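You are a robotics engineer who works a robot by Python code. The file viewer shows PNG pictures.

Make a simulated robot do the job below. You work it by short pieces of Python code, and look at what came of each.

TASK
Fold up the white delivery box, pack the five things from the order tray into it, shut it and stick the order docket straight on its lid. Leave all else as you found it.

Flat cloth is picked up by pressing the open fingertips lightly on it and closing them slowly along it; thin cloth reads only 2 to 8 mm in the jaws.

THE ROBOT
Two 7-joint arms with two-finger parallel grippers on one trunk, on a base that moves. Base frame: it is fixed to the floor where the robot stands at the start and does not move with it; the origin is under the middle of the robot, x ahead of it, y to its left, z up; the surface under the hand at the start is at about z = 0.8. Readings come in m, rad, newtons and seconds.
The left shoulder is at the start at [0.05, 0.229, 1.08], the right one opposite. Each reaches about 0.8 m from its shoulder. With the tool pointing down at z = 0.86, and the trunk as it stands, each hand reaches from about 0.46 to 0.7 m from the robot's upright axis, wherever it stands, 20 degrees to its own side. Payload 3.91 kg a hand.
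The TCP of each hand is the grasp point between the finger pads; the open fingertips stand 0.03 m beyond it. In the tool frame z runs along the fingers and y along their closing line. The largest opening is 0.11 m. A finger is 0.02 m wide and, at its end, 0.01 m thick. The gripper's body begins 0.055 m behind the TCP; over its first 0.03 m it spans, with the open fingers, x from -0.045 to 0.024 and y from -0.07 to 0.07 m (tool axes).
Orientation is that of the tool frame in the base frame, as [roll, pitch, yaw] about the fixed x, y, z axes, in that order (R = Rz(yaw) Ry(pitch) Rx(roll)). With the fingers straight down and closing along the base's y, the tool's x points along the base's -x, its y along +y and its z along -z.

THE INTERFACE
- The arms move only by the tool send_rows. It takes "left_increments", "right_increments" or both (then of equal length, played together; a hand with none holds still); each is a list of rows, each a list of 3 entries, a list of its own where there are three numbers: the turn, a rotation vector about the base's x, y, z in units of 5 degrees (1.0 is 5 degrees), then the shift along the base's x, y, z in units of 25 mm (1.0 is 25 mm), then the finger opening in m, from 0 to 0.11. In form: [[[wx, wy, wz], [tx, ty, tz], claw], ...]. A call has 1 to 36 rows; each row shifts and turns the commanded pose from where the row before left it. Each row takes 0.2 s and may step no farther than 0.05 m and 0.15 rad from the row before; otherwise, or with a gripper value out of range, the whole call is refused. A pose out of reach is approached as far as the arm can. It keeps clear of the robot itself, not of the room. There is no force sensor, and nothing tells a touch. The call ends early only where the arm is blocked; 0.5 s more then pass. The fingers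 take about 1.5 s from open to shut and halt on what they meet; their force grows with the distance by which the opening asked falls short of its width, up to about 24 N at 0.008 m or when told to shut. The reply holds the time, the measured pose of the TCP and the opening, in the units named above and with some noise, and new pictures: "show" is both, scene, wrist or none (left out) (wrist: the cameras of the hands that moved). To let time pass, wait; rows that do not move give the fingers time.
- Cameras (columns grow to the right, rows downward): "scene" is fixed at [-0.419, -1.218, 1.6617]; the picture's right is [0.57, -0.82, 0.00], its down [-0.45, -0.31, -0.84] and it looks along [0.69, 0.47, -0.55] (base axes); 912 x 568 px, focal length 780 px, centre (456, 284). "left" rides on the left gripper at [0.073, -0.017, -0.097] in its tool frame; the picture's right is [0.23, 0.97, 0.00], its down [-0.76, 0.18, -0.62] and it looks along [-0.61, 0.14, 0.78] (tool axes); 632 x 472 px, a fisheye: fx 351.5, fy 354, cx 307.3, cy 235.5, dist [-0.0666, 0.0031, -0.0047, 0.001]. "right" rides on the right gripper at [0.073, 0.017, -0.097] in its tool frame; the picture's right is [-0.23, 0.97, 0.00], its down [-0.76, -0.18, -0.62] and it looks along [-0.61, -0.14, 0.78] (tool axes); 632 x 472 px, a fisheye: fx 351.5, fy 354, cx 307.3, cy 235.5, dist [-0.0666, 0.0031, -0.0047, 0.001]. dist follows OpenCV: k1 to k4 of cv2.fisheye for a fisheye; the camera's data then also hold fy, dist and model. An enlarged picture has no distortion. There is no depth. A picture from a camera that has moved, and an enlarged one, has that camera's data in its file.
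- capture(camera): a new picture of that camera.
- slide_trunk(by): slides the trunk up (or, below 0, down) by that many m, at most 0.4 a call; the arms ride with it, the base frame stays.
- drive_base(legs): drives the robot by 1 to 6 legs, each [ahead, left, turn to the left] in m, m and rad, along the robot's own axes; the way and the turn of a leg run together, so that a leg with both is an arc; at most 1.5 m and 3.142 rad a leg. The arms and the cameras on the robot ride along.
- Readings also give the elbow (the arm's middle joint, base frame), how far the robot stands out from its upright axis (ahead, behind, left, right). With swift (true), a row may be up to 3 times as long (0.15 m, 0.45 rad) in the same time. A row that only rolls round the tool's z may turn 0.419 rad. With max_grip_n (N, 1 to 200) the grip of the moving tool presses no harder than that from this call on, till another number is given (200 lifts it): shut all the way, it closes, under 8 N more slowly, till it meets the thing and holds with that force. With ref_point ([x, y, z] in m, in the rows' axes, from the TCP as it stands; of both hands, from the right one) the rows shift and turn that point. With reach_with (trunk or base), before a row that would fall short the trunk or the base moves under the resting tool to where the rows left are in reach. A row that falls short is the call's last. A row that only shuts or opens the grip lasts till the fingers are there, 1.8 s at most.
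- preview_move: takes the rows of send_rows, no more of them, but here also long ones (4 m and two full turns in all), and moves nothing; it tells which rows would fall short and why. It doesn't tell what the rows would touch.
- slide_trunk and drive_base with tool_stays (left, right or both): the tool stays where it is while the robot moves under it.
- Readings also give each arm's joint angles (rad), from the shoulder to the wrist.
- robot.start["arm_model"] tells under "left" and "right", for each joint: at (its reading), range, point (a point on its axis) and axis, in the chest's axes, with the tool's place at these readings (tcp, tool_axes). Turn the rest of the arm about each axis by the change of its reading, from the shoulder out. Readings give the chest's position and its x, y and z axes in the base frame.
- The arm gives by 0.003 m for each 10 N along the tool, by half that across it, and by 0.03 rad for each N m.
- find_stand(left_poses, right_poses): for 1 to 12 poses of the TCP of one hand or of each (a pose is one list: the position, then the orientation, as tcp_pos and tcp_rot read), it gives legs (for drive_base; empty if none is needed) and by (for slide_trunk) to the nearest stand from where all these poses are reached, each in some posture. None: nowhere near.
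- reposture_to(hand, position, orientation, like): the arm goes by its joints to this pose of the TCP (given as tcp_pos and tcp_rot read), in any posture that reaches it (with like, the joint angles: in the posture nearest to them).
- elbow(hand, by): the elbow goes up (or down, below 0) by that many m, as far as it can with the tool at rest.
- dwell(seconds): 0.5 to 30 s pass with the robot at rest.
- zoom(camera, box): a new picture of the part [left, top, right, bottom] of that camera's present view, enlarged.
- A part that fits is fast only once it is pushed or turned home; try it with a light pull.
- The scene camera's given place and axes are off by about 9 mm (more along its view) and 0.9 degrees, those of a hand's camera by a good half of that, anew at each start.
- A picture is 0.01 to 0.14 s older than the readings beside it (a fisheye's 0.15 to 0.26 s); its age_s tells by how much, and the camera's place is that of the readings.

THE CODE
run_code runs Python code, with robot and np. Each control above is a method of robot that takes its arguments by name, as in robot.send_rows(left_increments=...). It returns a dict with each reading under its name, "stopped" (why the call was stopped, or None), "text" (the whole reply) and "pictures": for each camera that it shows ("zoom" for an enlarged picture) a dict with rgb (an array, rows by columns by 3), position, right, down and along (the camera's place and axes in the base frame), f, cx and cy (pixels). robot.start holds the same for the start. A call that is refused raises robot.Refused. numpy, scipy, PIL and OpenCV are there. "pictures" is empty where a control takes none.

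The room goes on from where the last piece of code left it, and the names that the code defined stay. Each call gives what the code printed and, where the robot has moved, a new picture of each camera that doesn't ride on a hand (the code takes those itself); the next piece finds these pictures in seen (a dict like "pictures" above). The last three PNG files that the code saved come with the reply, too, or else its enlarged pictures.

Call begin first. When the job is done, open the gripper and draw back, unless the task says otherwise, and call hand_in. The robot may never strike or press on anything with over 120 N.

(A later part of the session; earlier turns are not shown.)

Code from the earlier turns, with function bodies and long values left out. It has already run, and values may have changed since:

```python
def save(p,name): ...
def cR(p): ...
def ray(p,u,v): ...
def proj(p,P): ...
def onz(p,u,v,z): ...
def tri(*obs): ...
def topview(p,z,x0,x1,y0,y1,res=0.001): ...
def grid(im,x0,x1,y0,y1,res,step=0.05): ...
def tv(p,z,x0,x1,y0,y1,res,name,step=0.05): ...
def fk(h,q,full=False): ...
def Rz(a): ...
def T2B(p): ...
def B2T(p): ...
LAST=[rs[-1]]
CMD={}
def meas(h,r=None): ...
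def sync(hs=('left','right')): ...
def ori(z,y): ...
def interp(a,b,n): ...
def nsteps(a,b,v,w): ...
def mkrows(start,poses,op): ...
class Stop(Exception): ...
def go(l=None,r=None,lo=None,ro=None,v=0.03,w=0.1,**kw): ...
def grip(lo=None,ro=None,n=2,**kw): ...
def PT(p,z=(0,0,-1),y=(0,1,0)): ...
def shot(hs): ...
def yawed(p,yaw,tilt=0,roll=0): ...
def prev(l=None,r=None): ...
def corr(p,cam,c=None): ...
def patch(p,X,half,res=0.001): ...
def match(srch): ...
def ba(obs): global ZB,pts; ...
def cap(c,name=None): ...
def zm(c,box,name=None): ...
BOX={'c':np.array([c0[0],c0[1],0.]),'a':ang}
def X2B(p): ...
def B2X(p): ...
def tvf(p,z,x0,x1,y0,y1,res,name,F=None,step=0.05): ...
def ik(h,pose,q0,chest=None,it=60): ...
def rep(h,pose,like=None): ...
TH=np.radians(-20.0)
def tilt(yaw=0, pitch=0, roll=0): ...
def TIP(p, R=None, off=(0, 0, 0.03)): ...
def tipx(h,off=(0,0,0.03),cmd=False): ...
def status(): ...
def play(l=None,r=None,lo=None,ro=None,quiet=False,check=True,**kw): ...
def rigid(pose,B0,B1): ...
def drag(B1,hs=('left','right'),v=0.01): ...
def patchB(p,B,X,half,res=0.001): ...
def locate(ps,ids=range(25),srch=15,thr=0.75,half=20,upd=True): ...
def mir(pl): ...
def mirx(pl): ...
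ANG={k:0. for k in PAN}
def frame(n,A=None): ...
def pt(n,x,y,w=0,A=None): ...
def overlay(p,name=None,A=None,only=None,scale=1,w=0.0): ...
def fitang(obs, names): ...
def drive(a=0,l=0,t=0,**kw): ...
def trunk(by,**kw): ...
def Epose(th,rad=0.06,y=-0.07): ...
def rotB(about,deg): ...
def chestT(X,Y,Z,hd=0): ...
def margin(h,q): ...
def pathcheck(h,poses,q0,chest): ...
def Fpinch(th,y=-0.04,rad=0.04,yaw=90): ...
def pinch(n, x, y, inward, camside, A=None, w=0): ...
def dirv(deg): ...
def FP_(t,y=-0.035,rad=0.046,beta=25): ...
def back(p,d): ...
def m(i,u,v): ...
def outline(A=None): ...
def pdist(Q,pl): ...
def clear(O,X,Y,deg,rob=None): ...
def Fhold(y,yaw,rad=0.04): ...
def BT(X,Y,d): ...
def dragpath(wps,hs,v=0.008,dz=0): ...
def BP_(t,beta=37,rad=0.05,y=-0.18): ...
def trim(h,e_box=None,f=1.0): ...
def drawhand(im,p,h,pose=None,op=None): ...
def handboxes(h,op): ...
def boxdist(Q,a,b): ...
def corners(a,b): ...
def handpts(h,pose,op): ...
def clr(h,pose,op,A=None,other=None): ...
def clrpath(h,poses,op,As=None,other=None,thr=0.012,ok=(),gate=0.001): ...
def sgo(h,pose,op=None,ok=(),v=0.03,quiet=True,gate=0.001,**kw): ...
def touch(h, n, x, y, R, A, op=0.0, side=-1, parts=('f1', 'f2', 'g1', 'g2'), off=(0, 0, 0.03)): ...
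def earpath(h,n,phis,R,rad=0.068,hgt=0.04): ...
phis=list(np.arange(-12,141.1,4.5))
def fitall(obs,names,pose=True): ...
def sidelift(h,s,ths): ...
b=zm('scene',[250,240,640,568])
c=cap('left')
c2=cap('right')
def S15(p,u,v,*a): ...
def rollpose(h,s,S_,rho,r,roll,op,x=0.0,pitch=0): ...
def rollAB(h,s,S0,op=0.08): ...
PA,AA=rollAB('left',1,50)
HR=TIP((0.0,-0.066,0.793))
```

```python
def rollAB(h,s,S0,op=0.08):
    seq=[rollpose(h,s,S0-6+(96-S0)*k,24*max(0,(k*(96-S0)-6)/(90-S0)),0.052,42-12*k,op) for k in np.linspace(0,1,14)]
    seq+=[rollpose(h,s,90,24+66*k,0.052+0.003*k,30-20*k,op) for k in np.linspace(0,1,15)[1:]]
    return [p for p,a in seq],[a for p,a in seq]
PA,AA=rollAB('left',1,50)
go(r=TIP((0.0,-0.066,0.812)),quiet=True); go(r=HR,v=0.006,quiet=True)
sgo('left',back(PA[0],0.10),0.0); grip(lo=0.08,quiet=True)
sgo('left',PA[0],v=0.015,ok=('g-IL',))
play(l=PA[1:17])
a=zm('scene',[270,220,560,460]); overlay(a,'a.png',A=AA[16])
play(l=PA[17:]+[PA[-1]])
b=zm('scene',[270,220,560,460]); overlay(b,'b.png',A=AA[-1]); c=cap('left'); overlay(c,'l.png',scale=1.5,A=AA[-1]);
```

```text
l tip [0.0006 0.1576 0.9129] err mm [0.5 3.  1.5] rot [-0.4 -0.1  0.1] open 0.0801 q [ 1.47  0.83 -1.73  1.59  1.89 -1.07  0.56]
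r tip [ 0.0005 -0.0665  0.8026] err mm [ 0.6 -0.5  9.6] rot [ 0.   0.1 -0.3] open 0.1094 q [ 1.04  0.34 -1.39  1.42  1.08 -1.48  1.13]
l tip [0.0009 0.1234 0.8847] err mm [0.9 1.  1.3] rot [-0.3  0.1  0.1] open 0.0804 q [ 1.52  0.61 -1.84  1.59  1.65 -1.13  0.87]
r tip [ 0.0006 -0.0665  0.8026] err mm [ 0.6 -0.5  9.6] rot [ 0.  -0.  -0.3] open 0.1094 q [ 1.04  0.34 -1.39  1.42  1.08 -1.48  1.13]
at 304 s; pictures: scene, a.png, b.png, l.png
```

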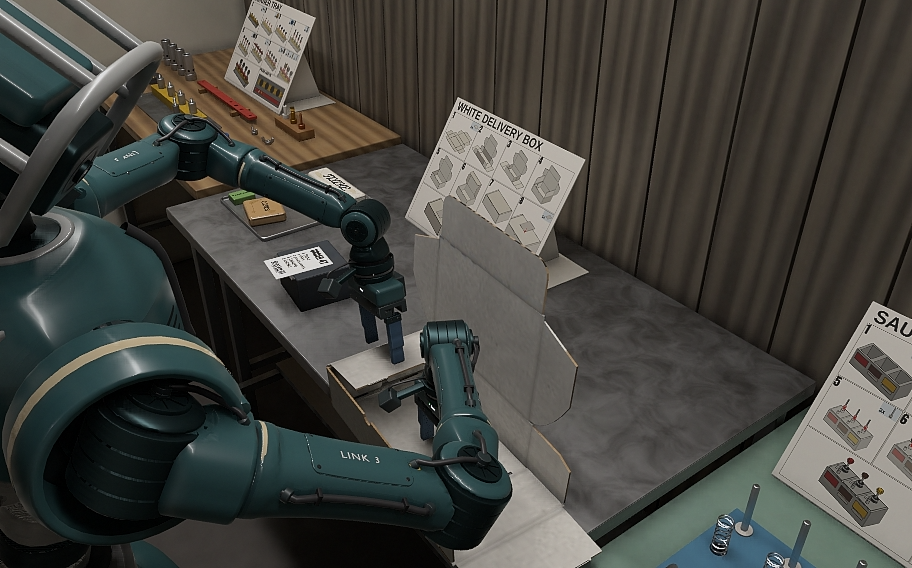

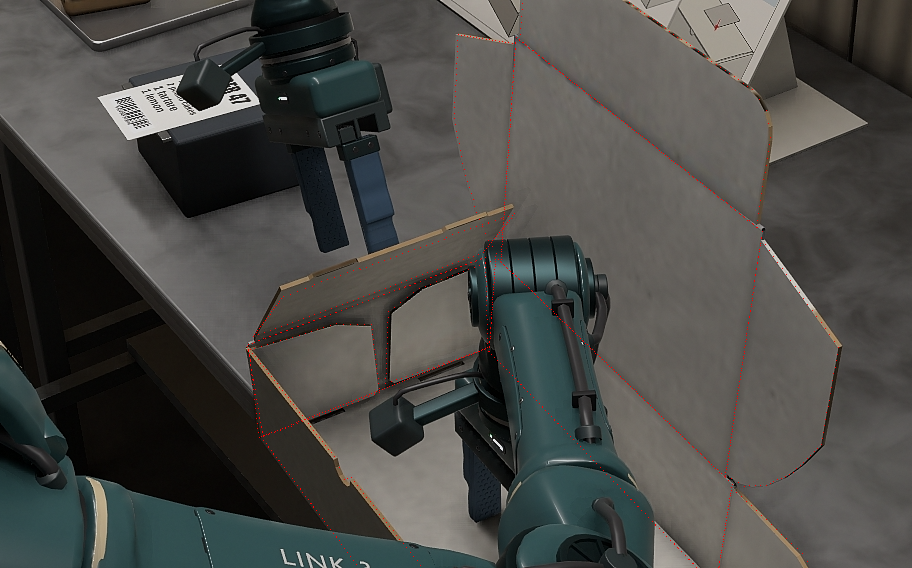

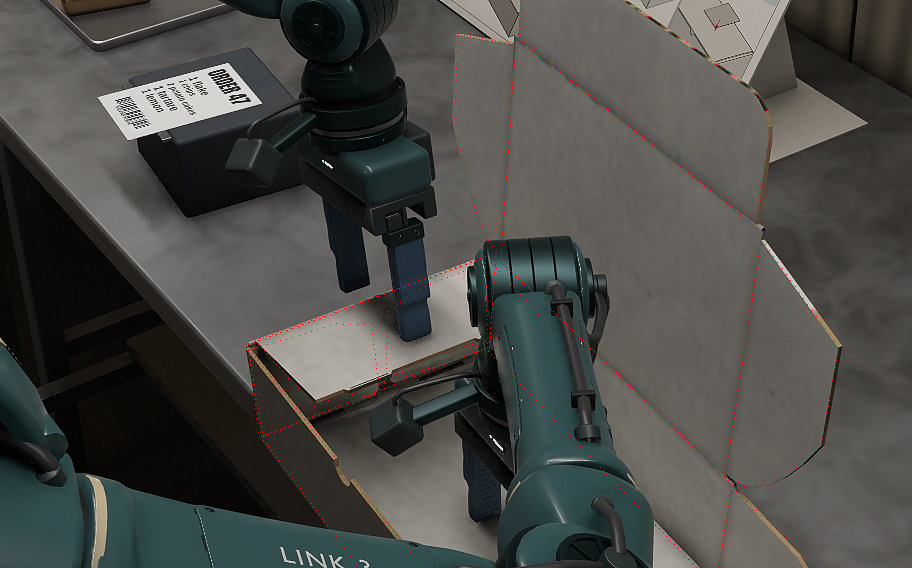

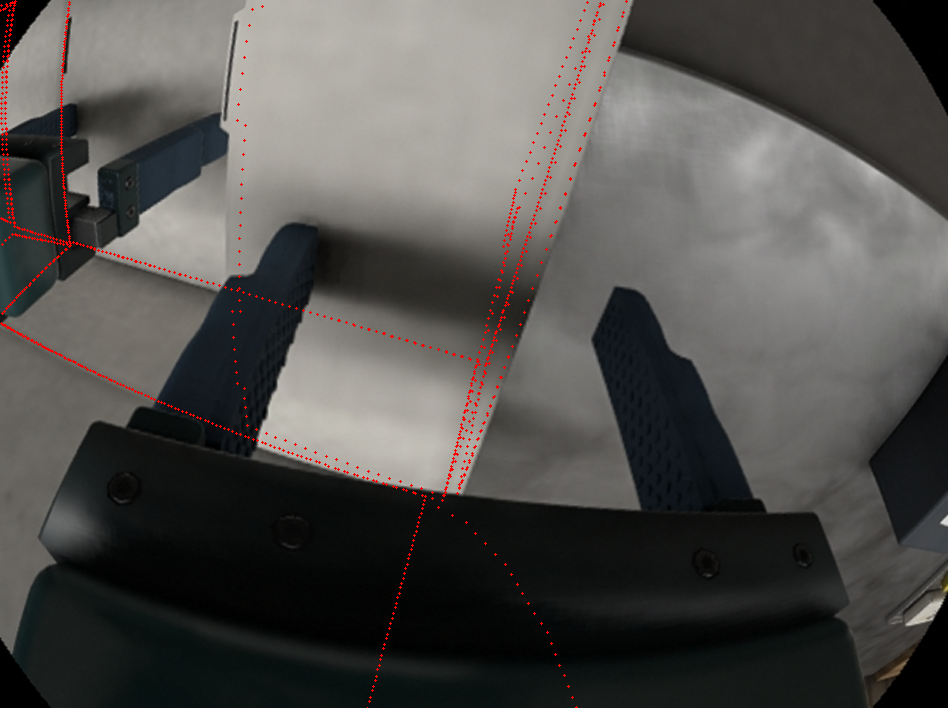

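```python
def rollC(h,s,rhos,x=0.0):
    P=[];O_=[];A_=[]
    for rho in rhos:
        k='L' if s>0 else 'R'; A={'S'+k:90,'T'+k:rho/2,'I'+k:rho/2}
        roll=10*np.clip((125-rho)/35,0,1); r=np.interp(rho,[90,100,180],[0.055,0.052,0.064]); yo=np.interp(rho,[90,112,180],[0.162,0.148,0.146])
        C=pt('I'+k,x,s*(0.233+r),-0.0015,A); op=(yo-abs(C[1]))/np.cos(np.radians(roll))
        P.append(TIP(C,tilt(0,0,-s*roll),(0,-s*op/2,0.03))); O_.append(op); A_.append(A)
    return P,O_,A_
PC,OC,AC=rollC('left',1,np.arange(94,155,3))
print(np.round(OC,3))
clrpath('left',PC,OC,AC,other=('right',HR,0.11),ok=('f-IL','f-SL','g-SL','g-TL','f-TL','g-IL'))
play(l=PC+[PC[-1]],lo=OC+[OC[-1]])
b=zm('scene',[290,260,500,440]); overlay(b,'b.png',A=AC[-1]); c=cap('left'); overlay(c,'l.png',scale=1.5,A=AC[-1]);
```

```text
[0.076 0.073 0.07  0.068 0.066 0.064 0.061 0.061 0.06  0.059 0.058 0.056 0.055 0.053 0.052 0.05  0.048 0.046 0.043 0.041 0.038]
left clear: f-IL 0@20, g-SL 2@20, g-TL 2@20, f-SL 2@20, f-TL 3@10, g-IL 9@20, f-BL 10@20, g-BL 10@20
l tip [0.0006 0.1287 0.834 ] err mm [0.4 1.1 2.2] rot [-0.1 -0.4  0.1] open 0.0382 q [ 1.48  0.49 -1.95  1.51  1.51 -1.14  0.98]
r tip [ 0.0006 -0.0664  0.8026] err mm [ 0.6 -0.4  9.6] rot [ 0.  -0.1 -0.3] open 0.1094 q [ 1.03  0.34 -1.4   1.41  1.08 -1.48  1.12]
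at 309 s; pictures: scene, b.png, l.png
```

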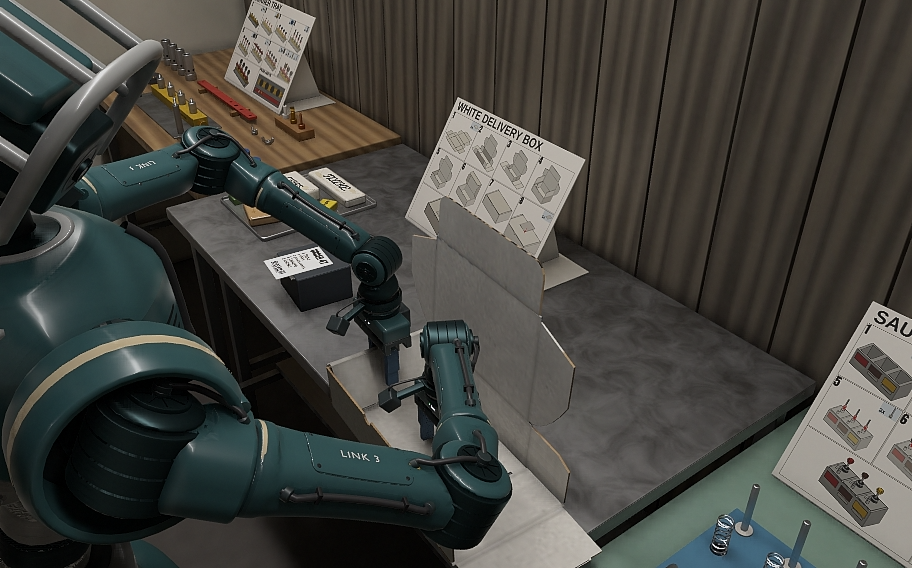

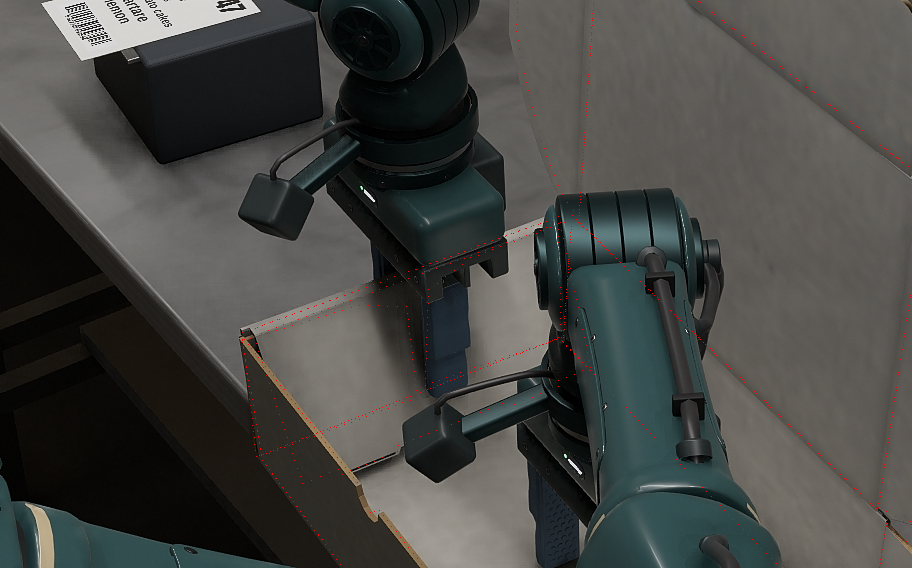

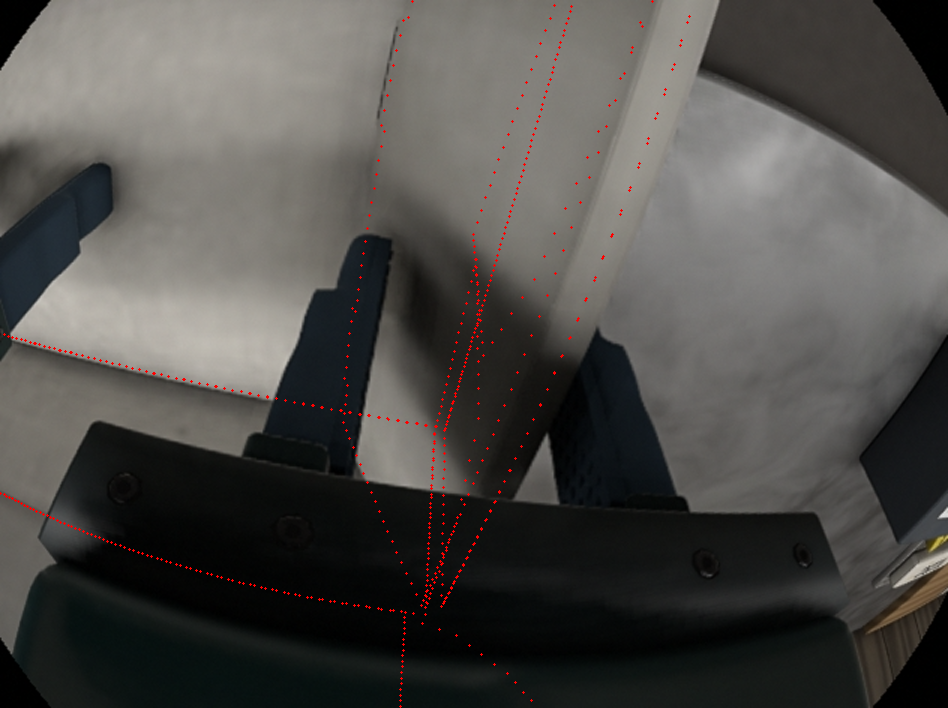

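```python
PD,OD,AD=rollC('left',1,np.arange(157,180.1,2.3)); print(np.round(OD,3),B2X(PD[-1][0]))
play(l=PD,lo=OD)
grip(lo=0.0,n=3)
b=zm('scene',[290,260,500,440]); save(b,'b.png'); c=cap('left','l.png')
```

```text
[0.036 0.033 0.031 0.029 0.027 0.024 0.022 0.019 0.017 0.014 0.011] [0.     0.1403 0.8495]
l tip [-0.0007  0.1326  0.8282] err mm [-0.8 -6.8  8.7] rot [-1.8 -0.2 -0. ] open 0.0231 q [ 1.46  0.51 -1.94  1.5   1.52 -1.12  0.94]
r tip [ 0.0007 -0.0662  0.8026] err mm [ 0.6 -0.2  9.6] rot [-0.  -0.3 -0.2] open 0.1095 q [ 1.03  0.34 -1.4   1.41  1.08 -1.48  1.13]
l tip [-0.0008  0.1327  0.8282] err mm [-0.9 -6.7  8.7] rot [-1.8 -0.2 -0. ] open 0.023 q [ 1.46  0.51 -1.94  1.5   1.52 -1.12  0.94]
r tip [ 0.0007 -0.0662  0.8026] err mm [ 0.6 -0.2  9.6] rot [-0.  -0.3 -0.2] open 0.1095 q [ 1.03  0.34 -1.4   1.41  1.07 -1.48  1.13]
at 312 s; pictures: scene, b.png, l.png
```

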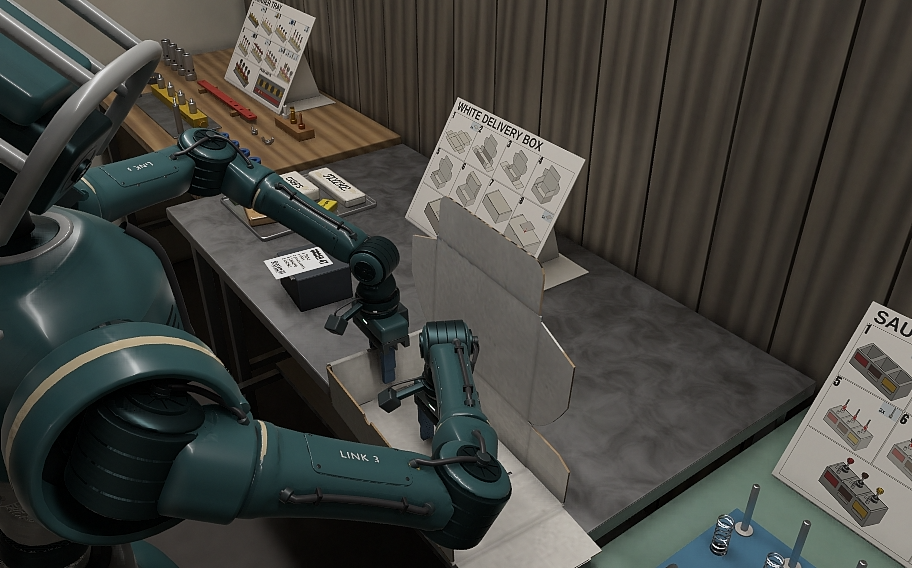

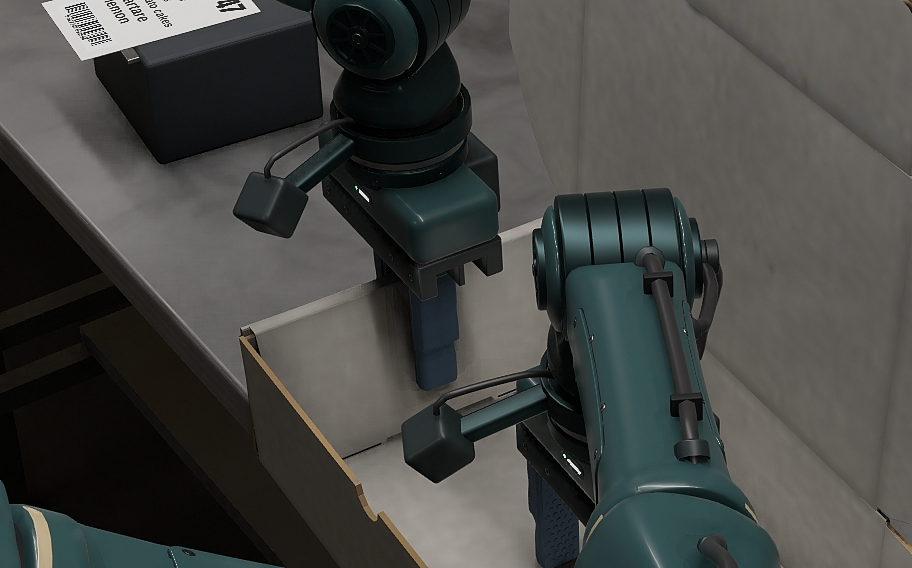

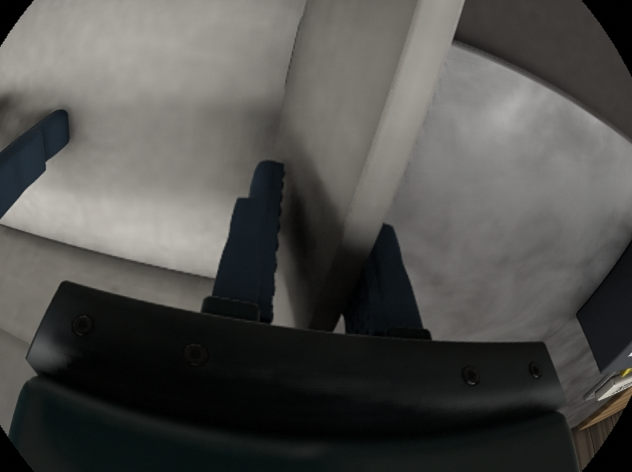

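```python
for dz in (0.005,0.005,0.004):
    go(l=(CMD['left'][0]+[0,0,dz],CMD['left'][1]),v=0.0025)
b=zm('scene',[290,260,500,440]); save(b,'b.png'); c=cap('left','l.png')
```

```text
l tip [0.0005 0.1356 0.8275] err mm [ 0.4 -3.8  3. ] rot [-1.6 -0.2 -0. ] open 0.0228 q [ 1.46  0.52 -1.94  1.5   1.51 -1.12  0.94]
r tip [-0.0004 -0.0643  0.8032] err mm [-0.5  1.7 10.2] rot [ 0.  -0.1 -0.2] open 0.1093 q [ 1.04  0.34 -1.4   1.41  1.08 -1.48  1.13]
l tip [0.0005 0.138  0.83  ] err mm [ 0.5 -1.6  0.5] rot [-1.2 -0.   0.2] open 0.0199 q [ 1.47  0.52 -1.94  1.51  1.51 -1.13  0.95]
r tip [ 0.0009 -0.0639  0.803 ] err mm [ 0.8  2.  10. ] rot [ 0.1 -0.1 -0.1] open 0.1095 q [ 1.04  0.34 -1.4   1.41  1.08 -1.48  1.12]
l tip [-0.0008  0.139   0.832 ] err mm [-0.9 -0.8 -1.5] rot [-1.  -0.1  0.2] open 0.0183 q [ 1.52  0.52 -1.98  1.52  1.55 -1.12  0.96]
r tip [ 0.0017 -0.0625  0.8029] err mm [1.6 3.2 9.9] rot [ 0.5 -0.1 -0. ] open 0.1095 q [ 1.04  0.34 -1.39  1.43  1.09 -1.49  1.13]
at 315 s; pictures: scene, b.png, l.png
```

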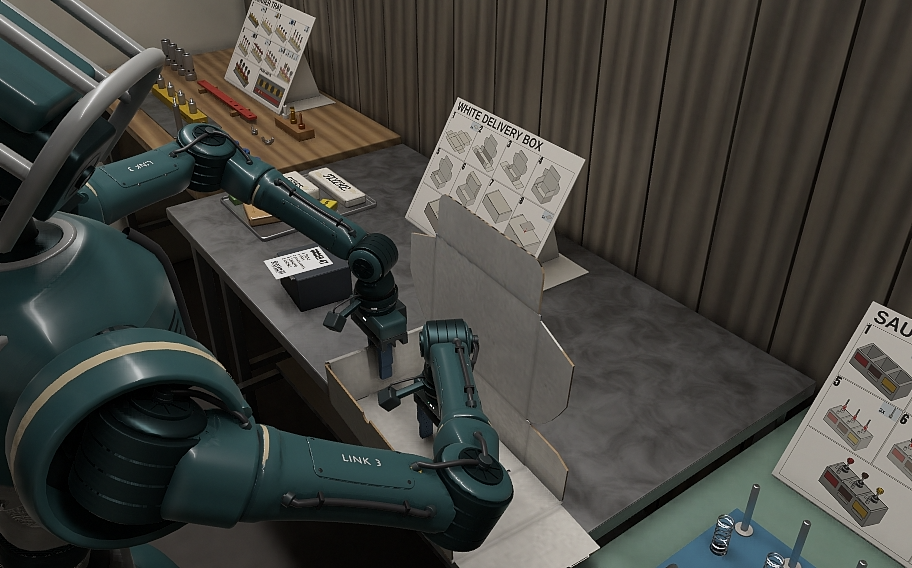

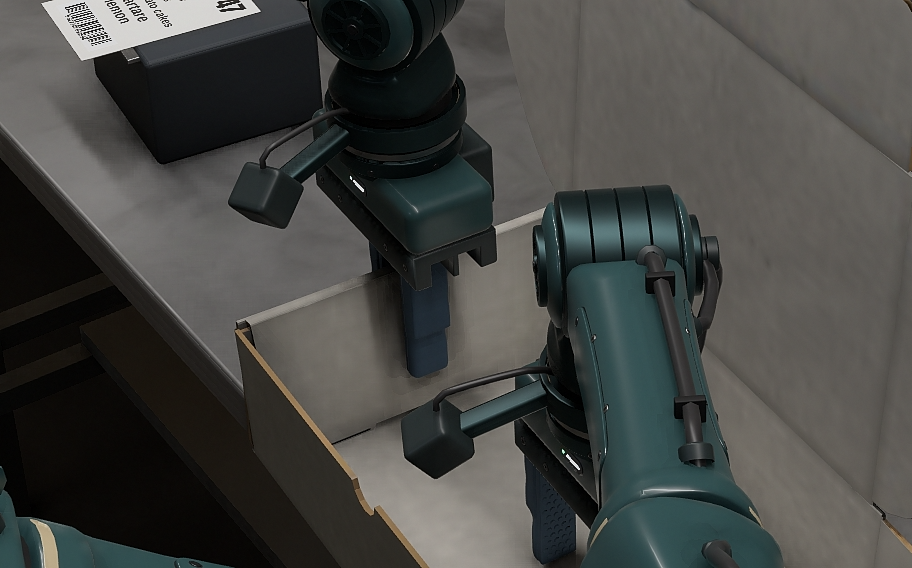

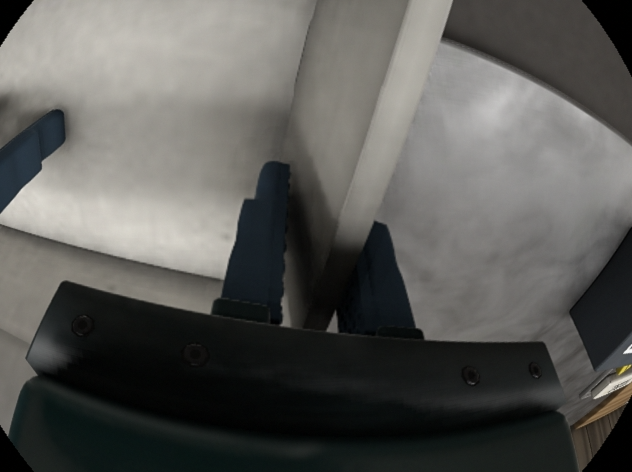

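```python
LAST[0]=robot.dwell(seconds=1.5); status()
go(l=(CMD['left'][0]+[0,0,-0.004],CMD['left'][1]),v=0.003,quiet=True)
grip(lo=0.034)
c=cap('left','l0.png')
go(l=TIP((0,0.1365,0.811)),v=0.005)
grip(lo=0,n=3)
b=zm('scene',[290,260,500,440]); save(b,'b.png'); c=cap('left','l.png')
```

```text
l tip [-0.0007  0.1392  0.8321] err mm [-0.8 -0.5 -1.4] rot [-1.  -0.1  0.2] open 0.0177 q [ 1.52  0.52 -1.98  1.52  1.55 -1.12  0.96]
r tip [ 0.0017 -0.0624  0.8029] err mm [1.7 3.3 9.9] rot [ 0.5 -0.1 -0. ] open 0.1095 q [ 1.04  0.34 -1.39  1.43  1.09 -1.49  1.13]
l tip [0.0013 0.1422 0.8317] err mm [1.1 2.  2.2] rot [ 0.  -0.3  0.2] open 0.0336 q [ 1.52  0.51 -1.98  1.52  1.54 -1.13  0.96]
r tip [ 0.0013 -0.0638  0.8035] err mm [ 1.2  2.2 10.5] rot [ 0.1 -0.2 -0. ] open 0.1095 q [ 1.04  0.34 -1.39  1.42  1.08 -1.49  1.13]
l tip [0.0008 0.138  0.8121] err mm [0.7 1.5 1.1] rot [ 0.  -0.3  0.2] open 0.0336 q [ 1.48  0.48 -1.99  1.49  1.52 -1.11  0.96]
r tip [ 0.0013 -0.0638  0.8035] err mm [ 1.2  2.2 10.5] rot [ 0.1 -0.2 -0. ] open 0.1095 q [ 1.04  0.34 -1.39  1.42  1.08 -1.49  1.13]
l tip [0.0002 0.1422 0.812 ] err mm [-0.   5.8  1. ] rot [-0.1 -0.4  0.4] open 0.0098 q [ 1.48  0.5  -1.99  1.49  1.51 -1.1   0.96]
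r tip [ 0.0015 -0.065   0.8024] err mm [1.4 1.  9.4] rot [ 0.  -0.2 -0.1] open 0.1091 q [ 1.04  0.34 -1.39  1.42  1.08 -1.49  1.13]
at 321 s; pictures: scene, l0.png, b.png, l.png
```

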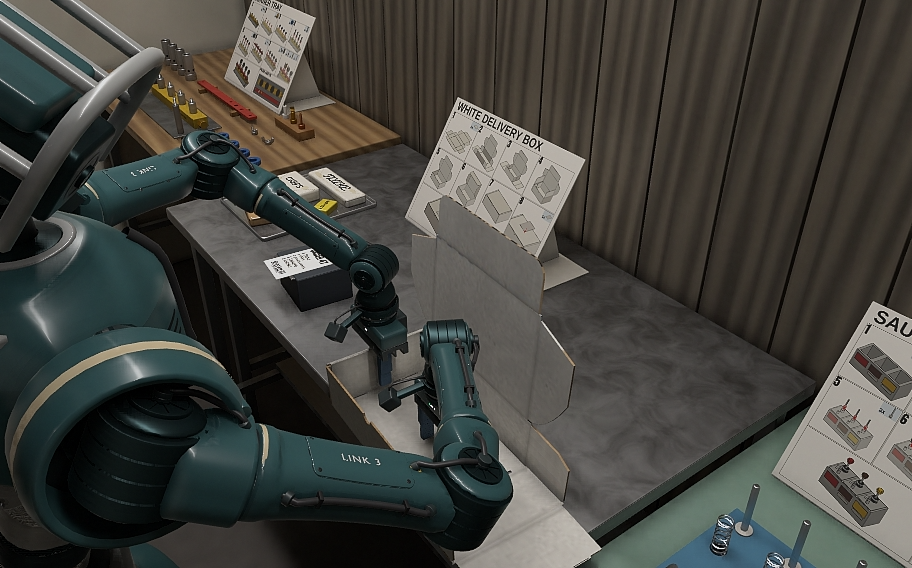

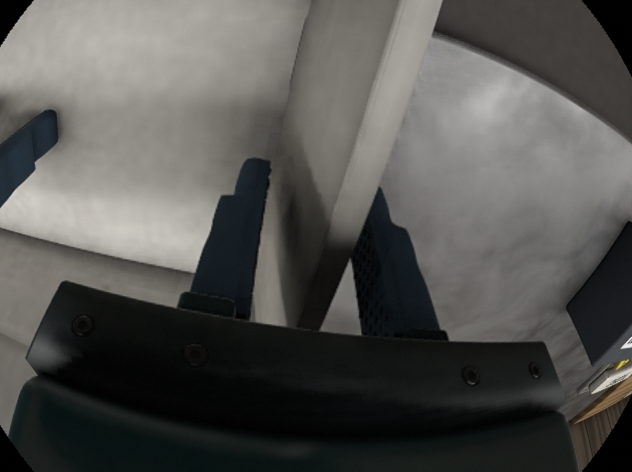

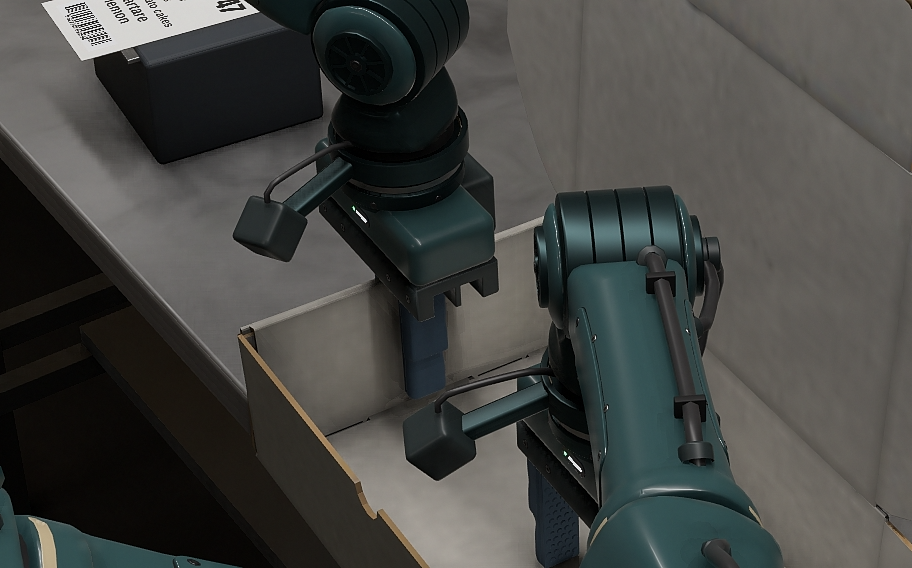

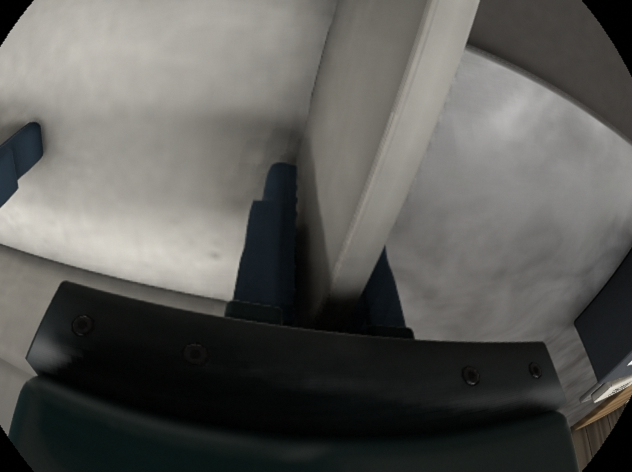

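```python
go(l=TIP((0,0.140,0.807)),v=0.003)
grip(lo=0.05,quiet=True)
ANG.update(SL=90,TL=90,IL=90,FL=90,BL=90,B=89,F=89)
go(l=TIP((0,0.14,0.92)),v=0.02,quiet=True)
go(r=(CMD['right'][0]+[0,0,0.025],CMD['right'][1]),v=0.008,quiet=True)
sgo('right',TIP((-0.01,-0.07,0.93)))
sgo('right',TIP((-0.07,-0.30,0.98),tilt(0,0,20)))
sgo('left',TIP((-0.02,0.06,0.93),tilt(0,0,20)))
LAST[0]=robot.dwell(seconds=1)
b=zm('scene',[310,310,450,430],'b.png'); c=cap('left'); overlay(c,'l.png',scale=1.5); c2=cap('right'); overlay(c2,'r.png',scale=1.5);
```

```text
l tip [0.0003 0.1427 0.812 ] err mm [0.1 2.6 5. ] rot [ 0.1 -0.5  0.5] open 0.0089 q [ 1.48  0.49 -1.99  1.48  1.51 -1.11  0.96]
r tip [ 0.0015 -0.065   0.8024] err mm [1.4 1.  9.4] rot [ 0.  -0.3 -0.1] open 0.1091 q [ 1.04  0.34 -1.39  1.42  1.08 -1.49  1.13]
at 333 s; pictures: scene, b.png, l.png, r.png
```

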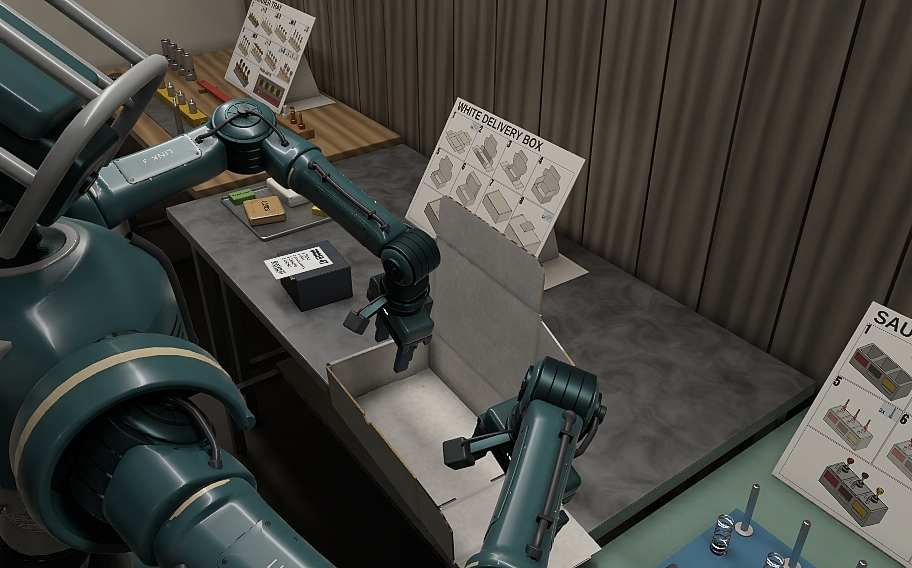

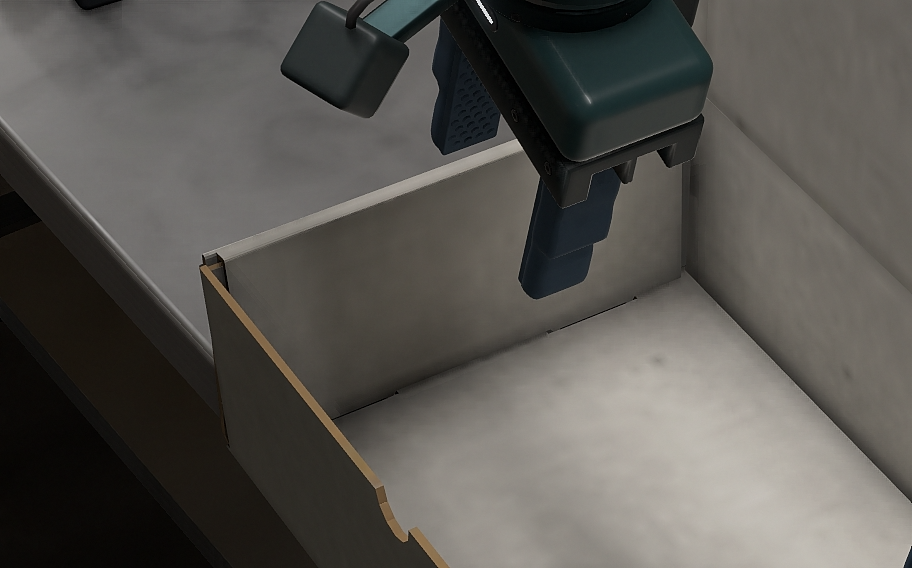

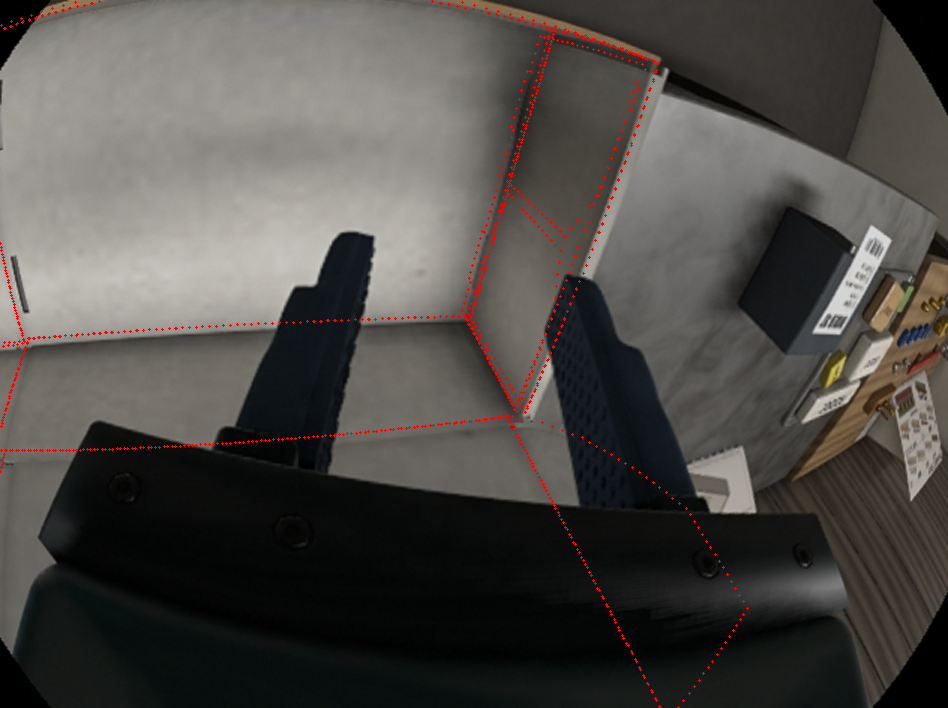

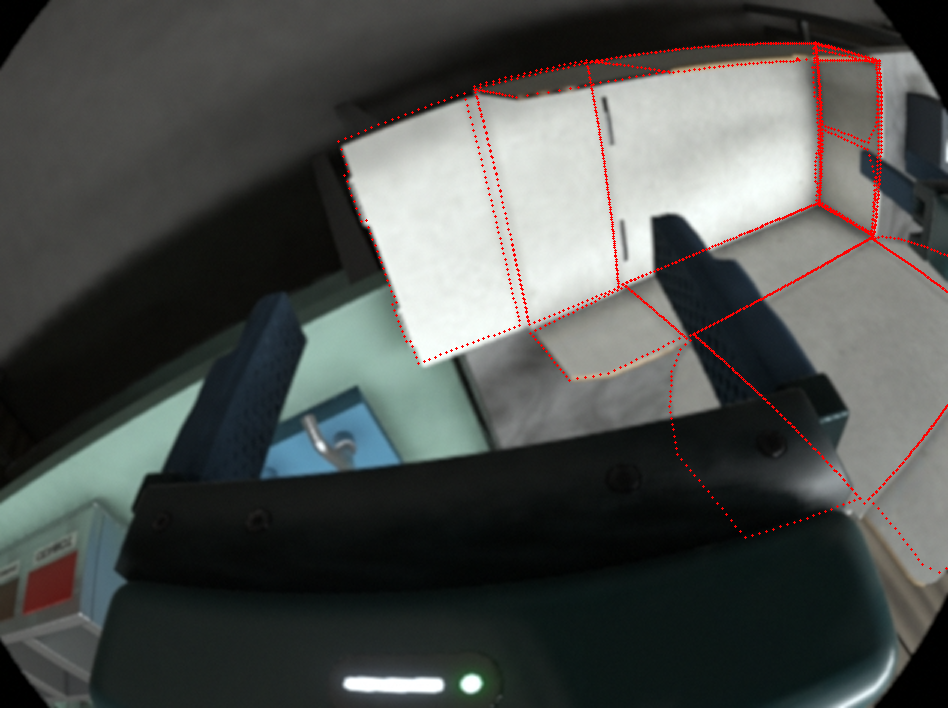

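```python
locate([cap('scene'),c,c2],ids=[2,3,6,7],srch=8,half=15)
sgo('left',TIP((0,0.141,0.92)),0.05); sgo('left',TIP((0,0.141,0.835)),v=0.015); grip(lo=0)
dragpath([(0.505,-0.445,0)],('left',))
grip(lo=0.05,quiet=True); go(l=TIP((0,0.141,0.93)),v=0.02,quiet=True)
sgo('left',TIP((-0.03,0.02,0.95)))
drive(0,0.075)
LAST[0]=robot.dwell(seconds=0.5)
c=cap('left'); c2=cap('right'); locate([cap('scene'),c,c2],ids=[2,3,6,7],srch=8,half=15)
overlay(c,'l.png',scale=1.5); overlay(c2,'r.png',scale=1.5);
```

```text
shift mm [4.3 1.4] deg -0.3 n [2, 6, 2, 3, 6] res 0.7
shift mm [2.5 0.6] deg -0.5 n [2, 6, 2, 3, 6] res 0.7
box T [ 0.5224 -0.5233  0.    ] -4.5484614164527395
l tip [0.0005 0.1421 0.8358] err mm [0.5 1.1 0.8] rot [-0.  -0.1  0.2] open 0.0089 q [ 1.55  0.5  -1.99  1.51  1.58 -1.14  0.92]
r tip [-0.0719 -0.3035  0.9801] err mm [ 0.8 -0.4  0.1] rot [-0.1  0.2 -0. ] open 0.1096 q [ 1.    1.35 -0.95  2.02  1.75 -1.44  0.7 ]
l tip [-0.0002  0.1436  0.8369] err mm [-0.3  2.6  1.9] rot [-0.1 -0.2  0.1] open 0.0089 q [ 1.57  0.76 -2.01  1.67  1.52 -1.13  0.92]
r tip [-0.0785 -0.3751  0.9802] err mm [ 0.7 -0.4  0.2] rot [-0.1  0.2 -0. ] open 0.1096 q [ 1.    1.35 -0.95  2.02  1.75 -1.44  0.7 ]
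robot T [ 0.0414 -0.4599  0.    ] 0.4
shift mm [6.  5.1] deg -2.16 n [2, 6, 6] res 0.2
shift mm [-0.   0.3] deg -0.05 n [2, 6, 6] res 0.5
box T [ 0.5109 -0.4396  0.    ] -2.214592035567521
at 346 s; pictures: scene, l.png, r.png
```

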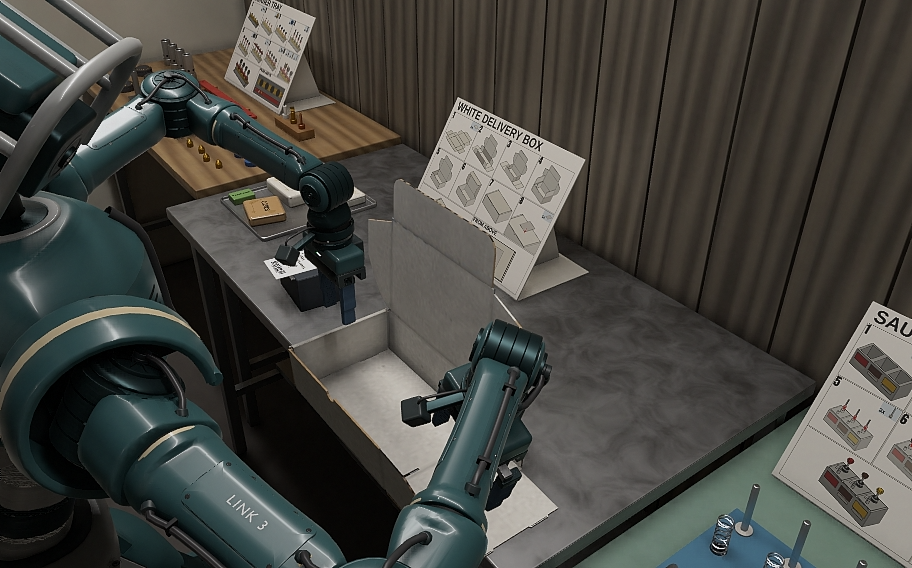

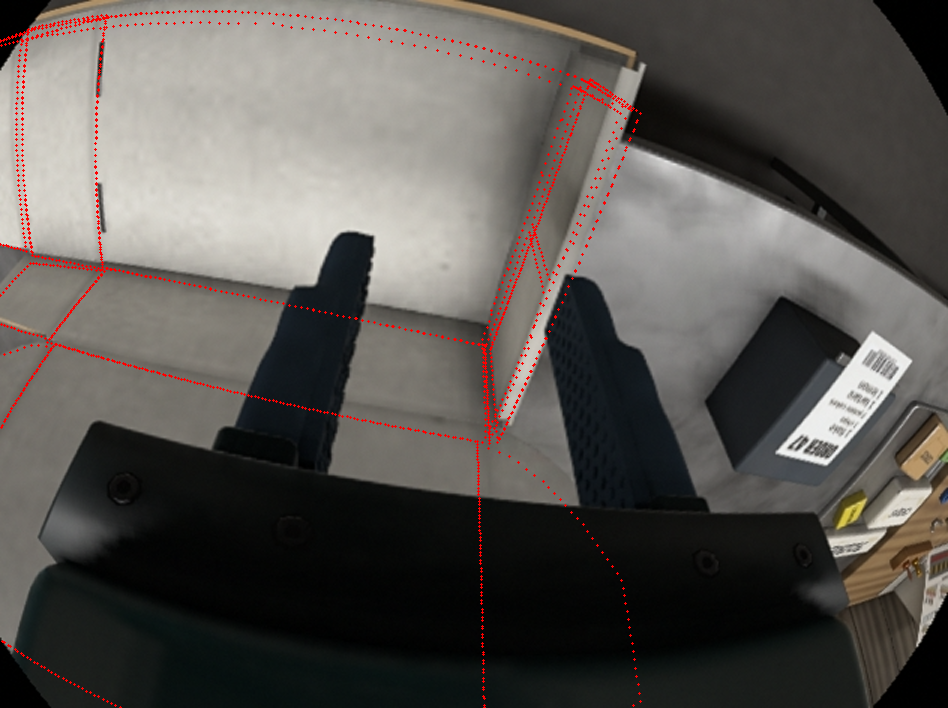

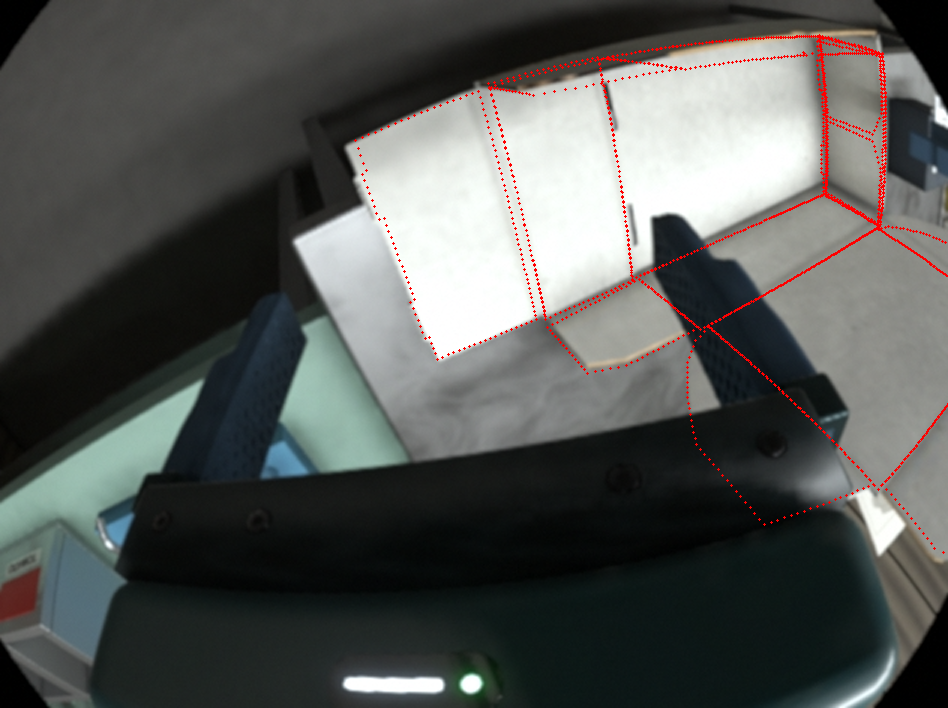

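```python
fitall([S15(c,637,54,'F',-0.175,0.1405),S15(c,101,69,'base',-0.0485,-0.137,0.0015),S15(c,102,208,'base',0.0485,-0.137,0.0015),S15(c,485,327,'base',0.089,0.1345,0.0015),
S15(c2,346,147,'IR',-0.0853,-0.314),S15(c2,436,359,'IR',0.0853,-0.314),S15(c2,611,106,'base',-0.0485,-0.137,0.0015),S15(c2,633,225,'base',0.0485,-0.137,0.0015),S15(c2,877,32,'F',-0.175,0.1405),S15(c2,585,367,'BR',0.156,-0.227)],['BR'])
overlay(c,'l.png',scale=1.5); overlay(c2,'r.png',scale=1.5); S=cap('scene'); overlay(S,'s.png'); print(B2T(BOX['c']),np.degrees(BOX['a']-TH))
```

```text
shift [-13.6  -3.2   2.7] {'BR': -3.1} res [-1.9  2.7 -1.2  0.  -0.2 -0.4  2.3 -5.  -0.7 -0.1  2.   0.2 -0.8 -0.4 -0.  -0.8  0.4  1.   2.  -0.2]
[ 0.4972 -0.4422  0.    ] 0.5014118850603058
at 346 s; pictures: l.png, r.png, s.png
```

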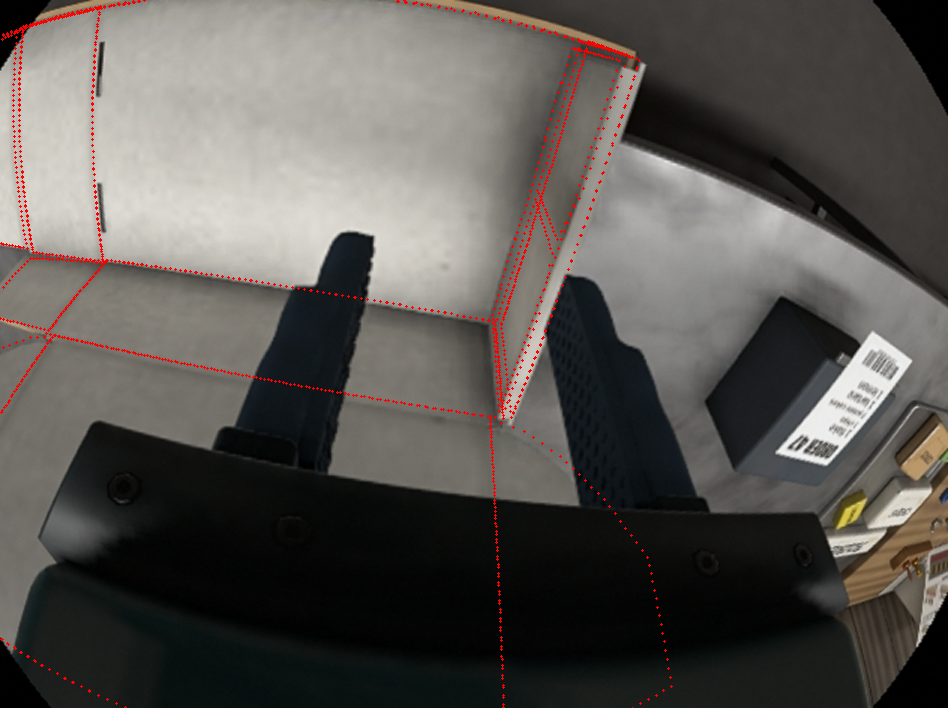

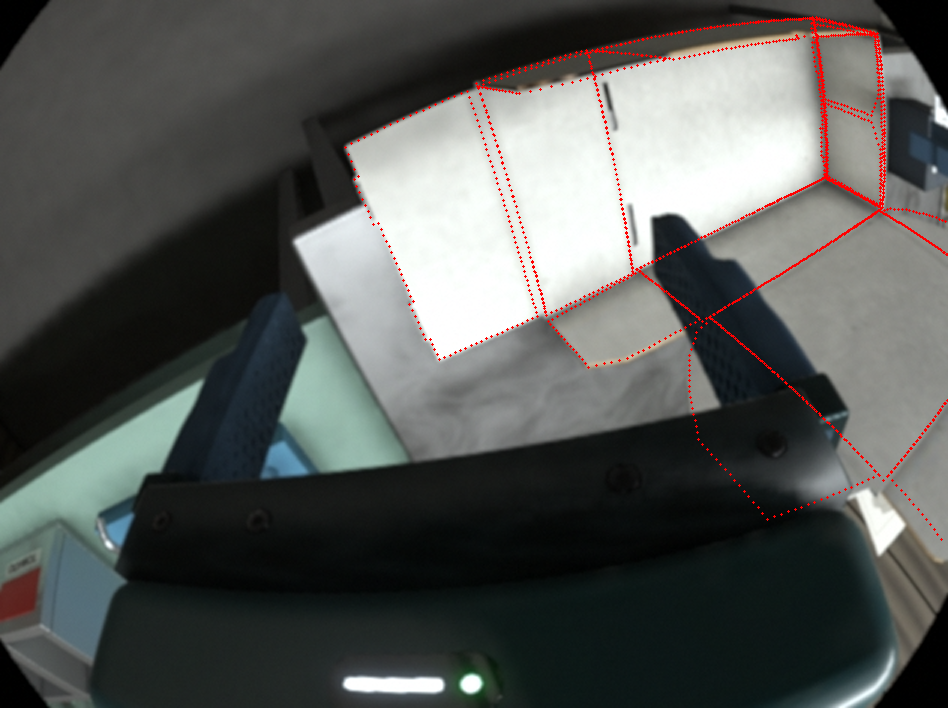

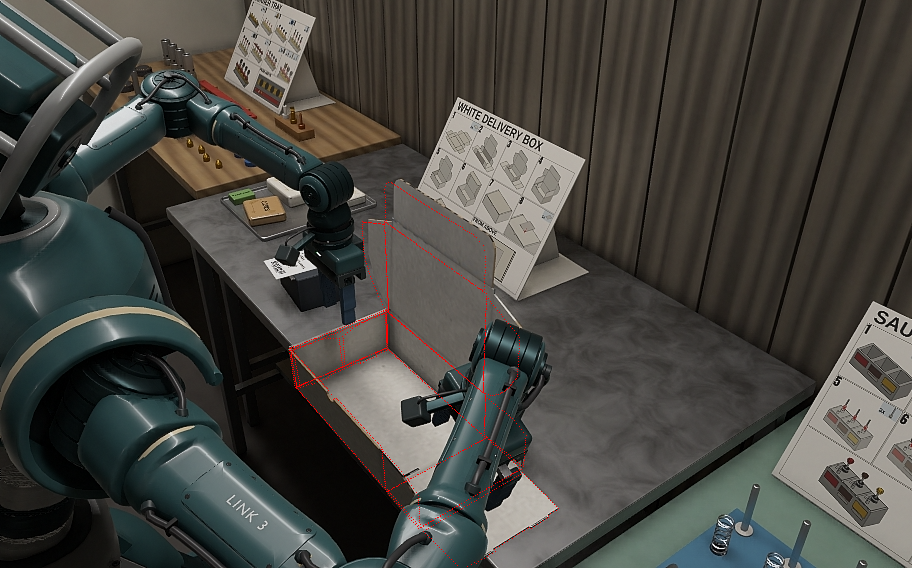

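```python
ANG.update(B=88,lid=-1.5)
HL=TIP((0.005,0.056,0.795)); RR=tilt(0,0,45)
sgo('left',TIP((0.005,0.056,0.93)),0.11); grip(lo=0.11,quiet=True); sgo('left',TIP((0.005,0.056,0.815)),v=0.02); go(l=HL,v=0.006)
P=earpath('right','BR',phis,RR)
sgo('right',TIP((-0.02,-0.26,0.92),RR),0.0); sgo('right',TIP((0.126,-0.255,0.86),RR)); sgo('right',P[0],v=0.02)
clrpath('right',P,0,[{'BR':max(f,-3)} for f in phis],other=('left',HL,0.11),ok=('f-BR','g-BR'))
play(r=P+[P[-1]])
play(r=P[::-1][2:16:2],quiet=True)
ANG['BR']=92
P=earpath('right','FR',phis,RR)
sgo('right',TIP((0.02,-0.255,0.86),RR)); sgo('right',TIP((-0.125,-0.255,0.86),RR)); sgo('right',P[0],v=0.02)
clrpath('right',P,0,[{'FR':max(f,0)} for f in phis],other=('left',HL,0.11),ok=('f-FR','g-FR'))
play(r=P+[P[-1]])
play(r=P[::-1][2:16:2],quiet=True)
ANG['FR']=92
sgo('right',TIP((-0.01,-0.19,0.92),tilt(0,0,15))); LAST[0]=robot.dwell(seconds=0.5)
c2=cap('right'); overlay(c2,'r.png',scale=1.5); c=cap('left'); overlay(c,'l.png',scale=1.5);
```

```text
l tip [0.0042 0.0558 0.8025] err mm [-0.9 -0.2  7.5] rot [-0.  -0.1  0.2] open 0.1098 q [ 1.45  0.32 -1.98  1.48  1.49 -1.11  1.2 ]
r tip [-0.0754 -0.3046  0.9805] err mm [-2.1 -1.   1.2] rot [-0.  -0.1  0. ] open 0.1096 q [ 0.98  1.35 -0.95  2.02  1.74 -1.44  0.7 ]
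right clear: g-BR -1@2, f-BR 0@2, bump-WR 8@34, bump-lid 11@34
l tip [0.0043 0.0556 0.8025] err mm [-0.7 -0.4  7.5] rot [-0.  -0.   0.2] open 0.1098 q [ 1.45  0.32 -1.98  1.48  1.49 -1.12  1.2 ]
r tip [ 0.0398 -0.0959  0.8459] err mm [ 1.  -1.2  2.7] rot [-0.1 -0.2 -0.2] open 0.0 q [ 0.86  0.66 -1.1   1.41  1.74 -1.06  0.42]
right clear: g-FR -1@3, f-FR 0@3
l tip [0.0046 0.0555 0.8025] err mm [-0.5 -0.5  7.5] rot [-0.  -0.1  0.3] open 0.1098 q [ 1.45  0.32 -1.98  1.47  1.49 -1.11  1.2 ]
r tip [-0.0368 -0.0953  0.8439] err mm [ 0.9 -0.5  1.5] rot [-0.  -0.2 -0.1] open 0.0 q [ 0.74  0.83 -1.12  1.75  1.65 -0.94  0.58]
at 380 s; pictures: scene, r.png, l.png
```

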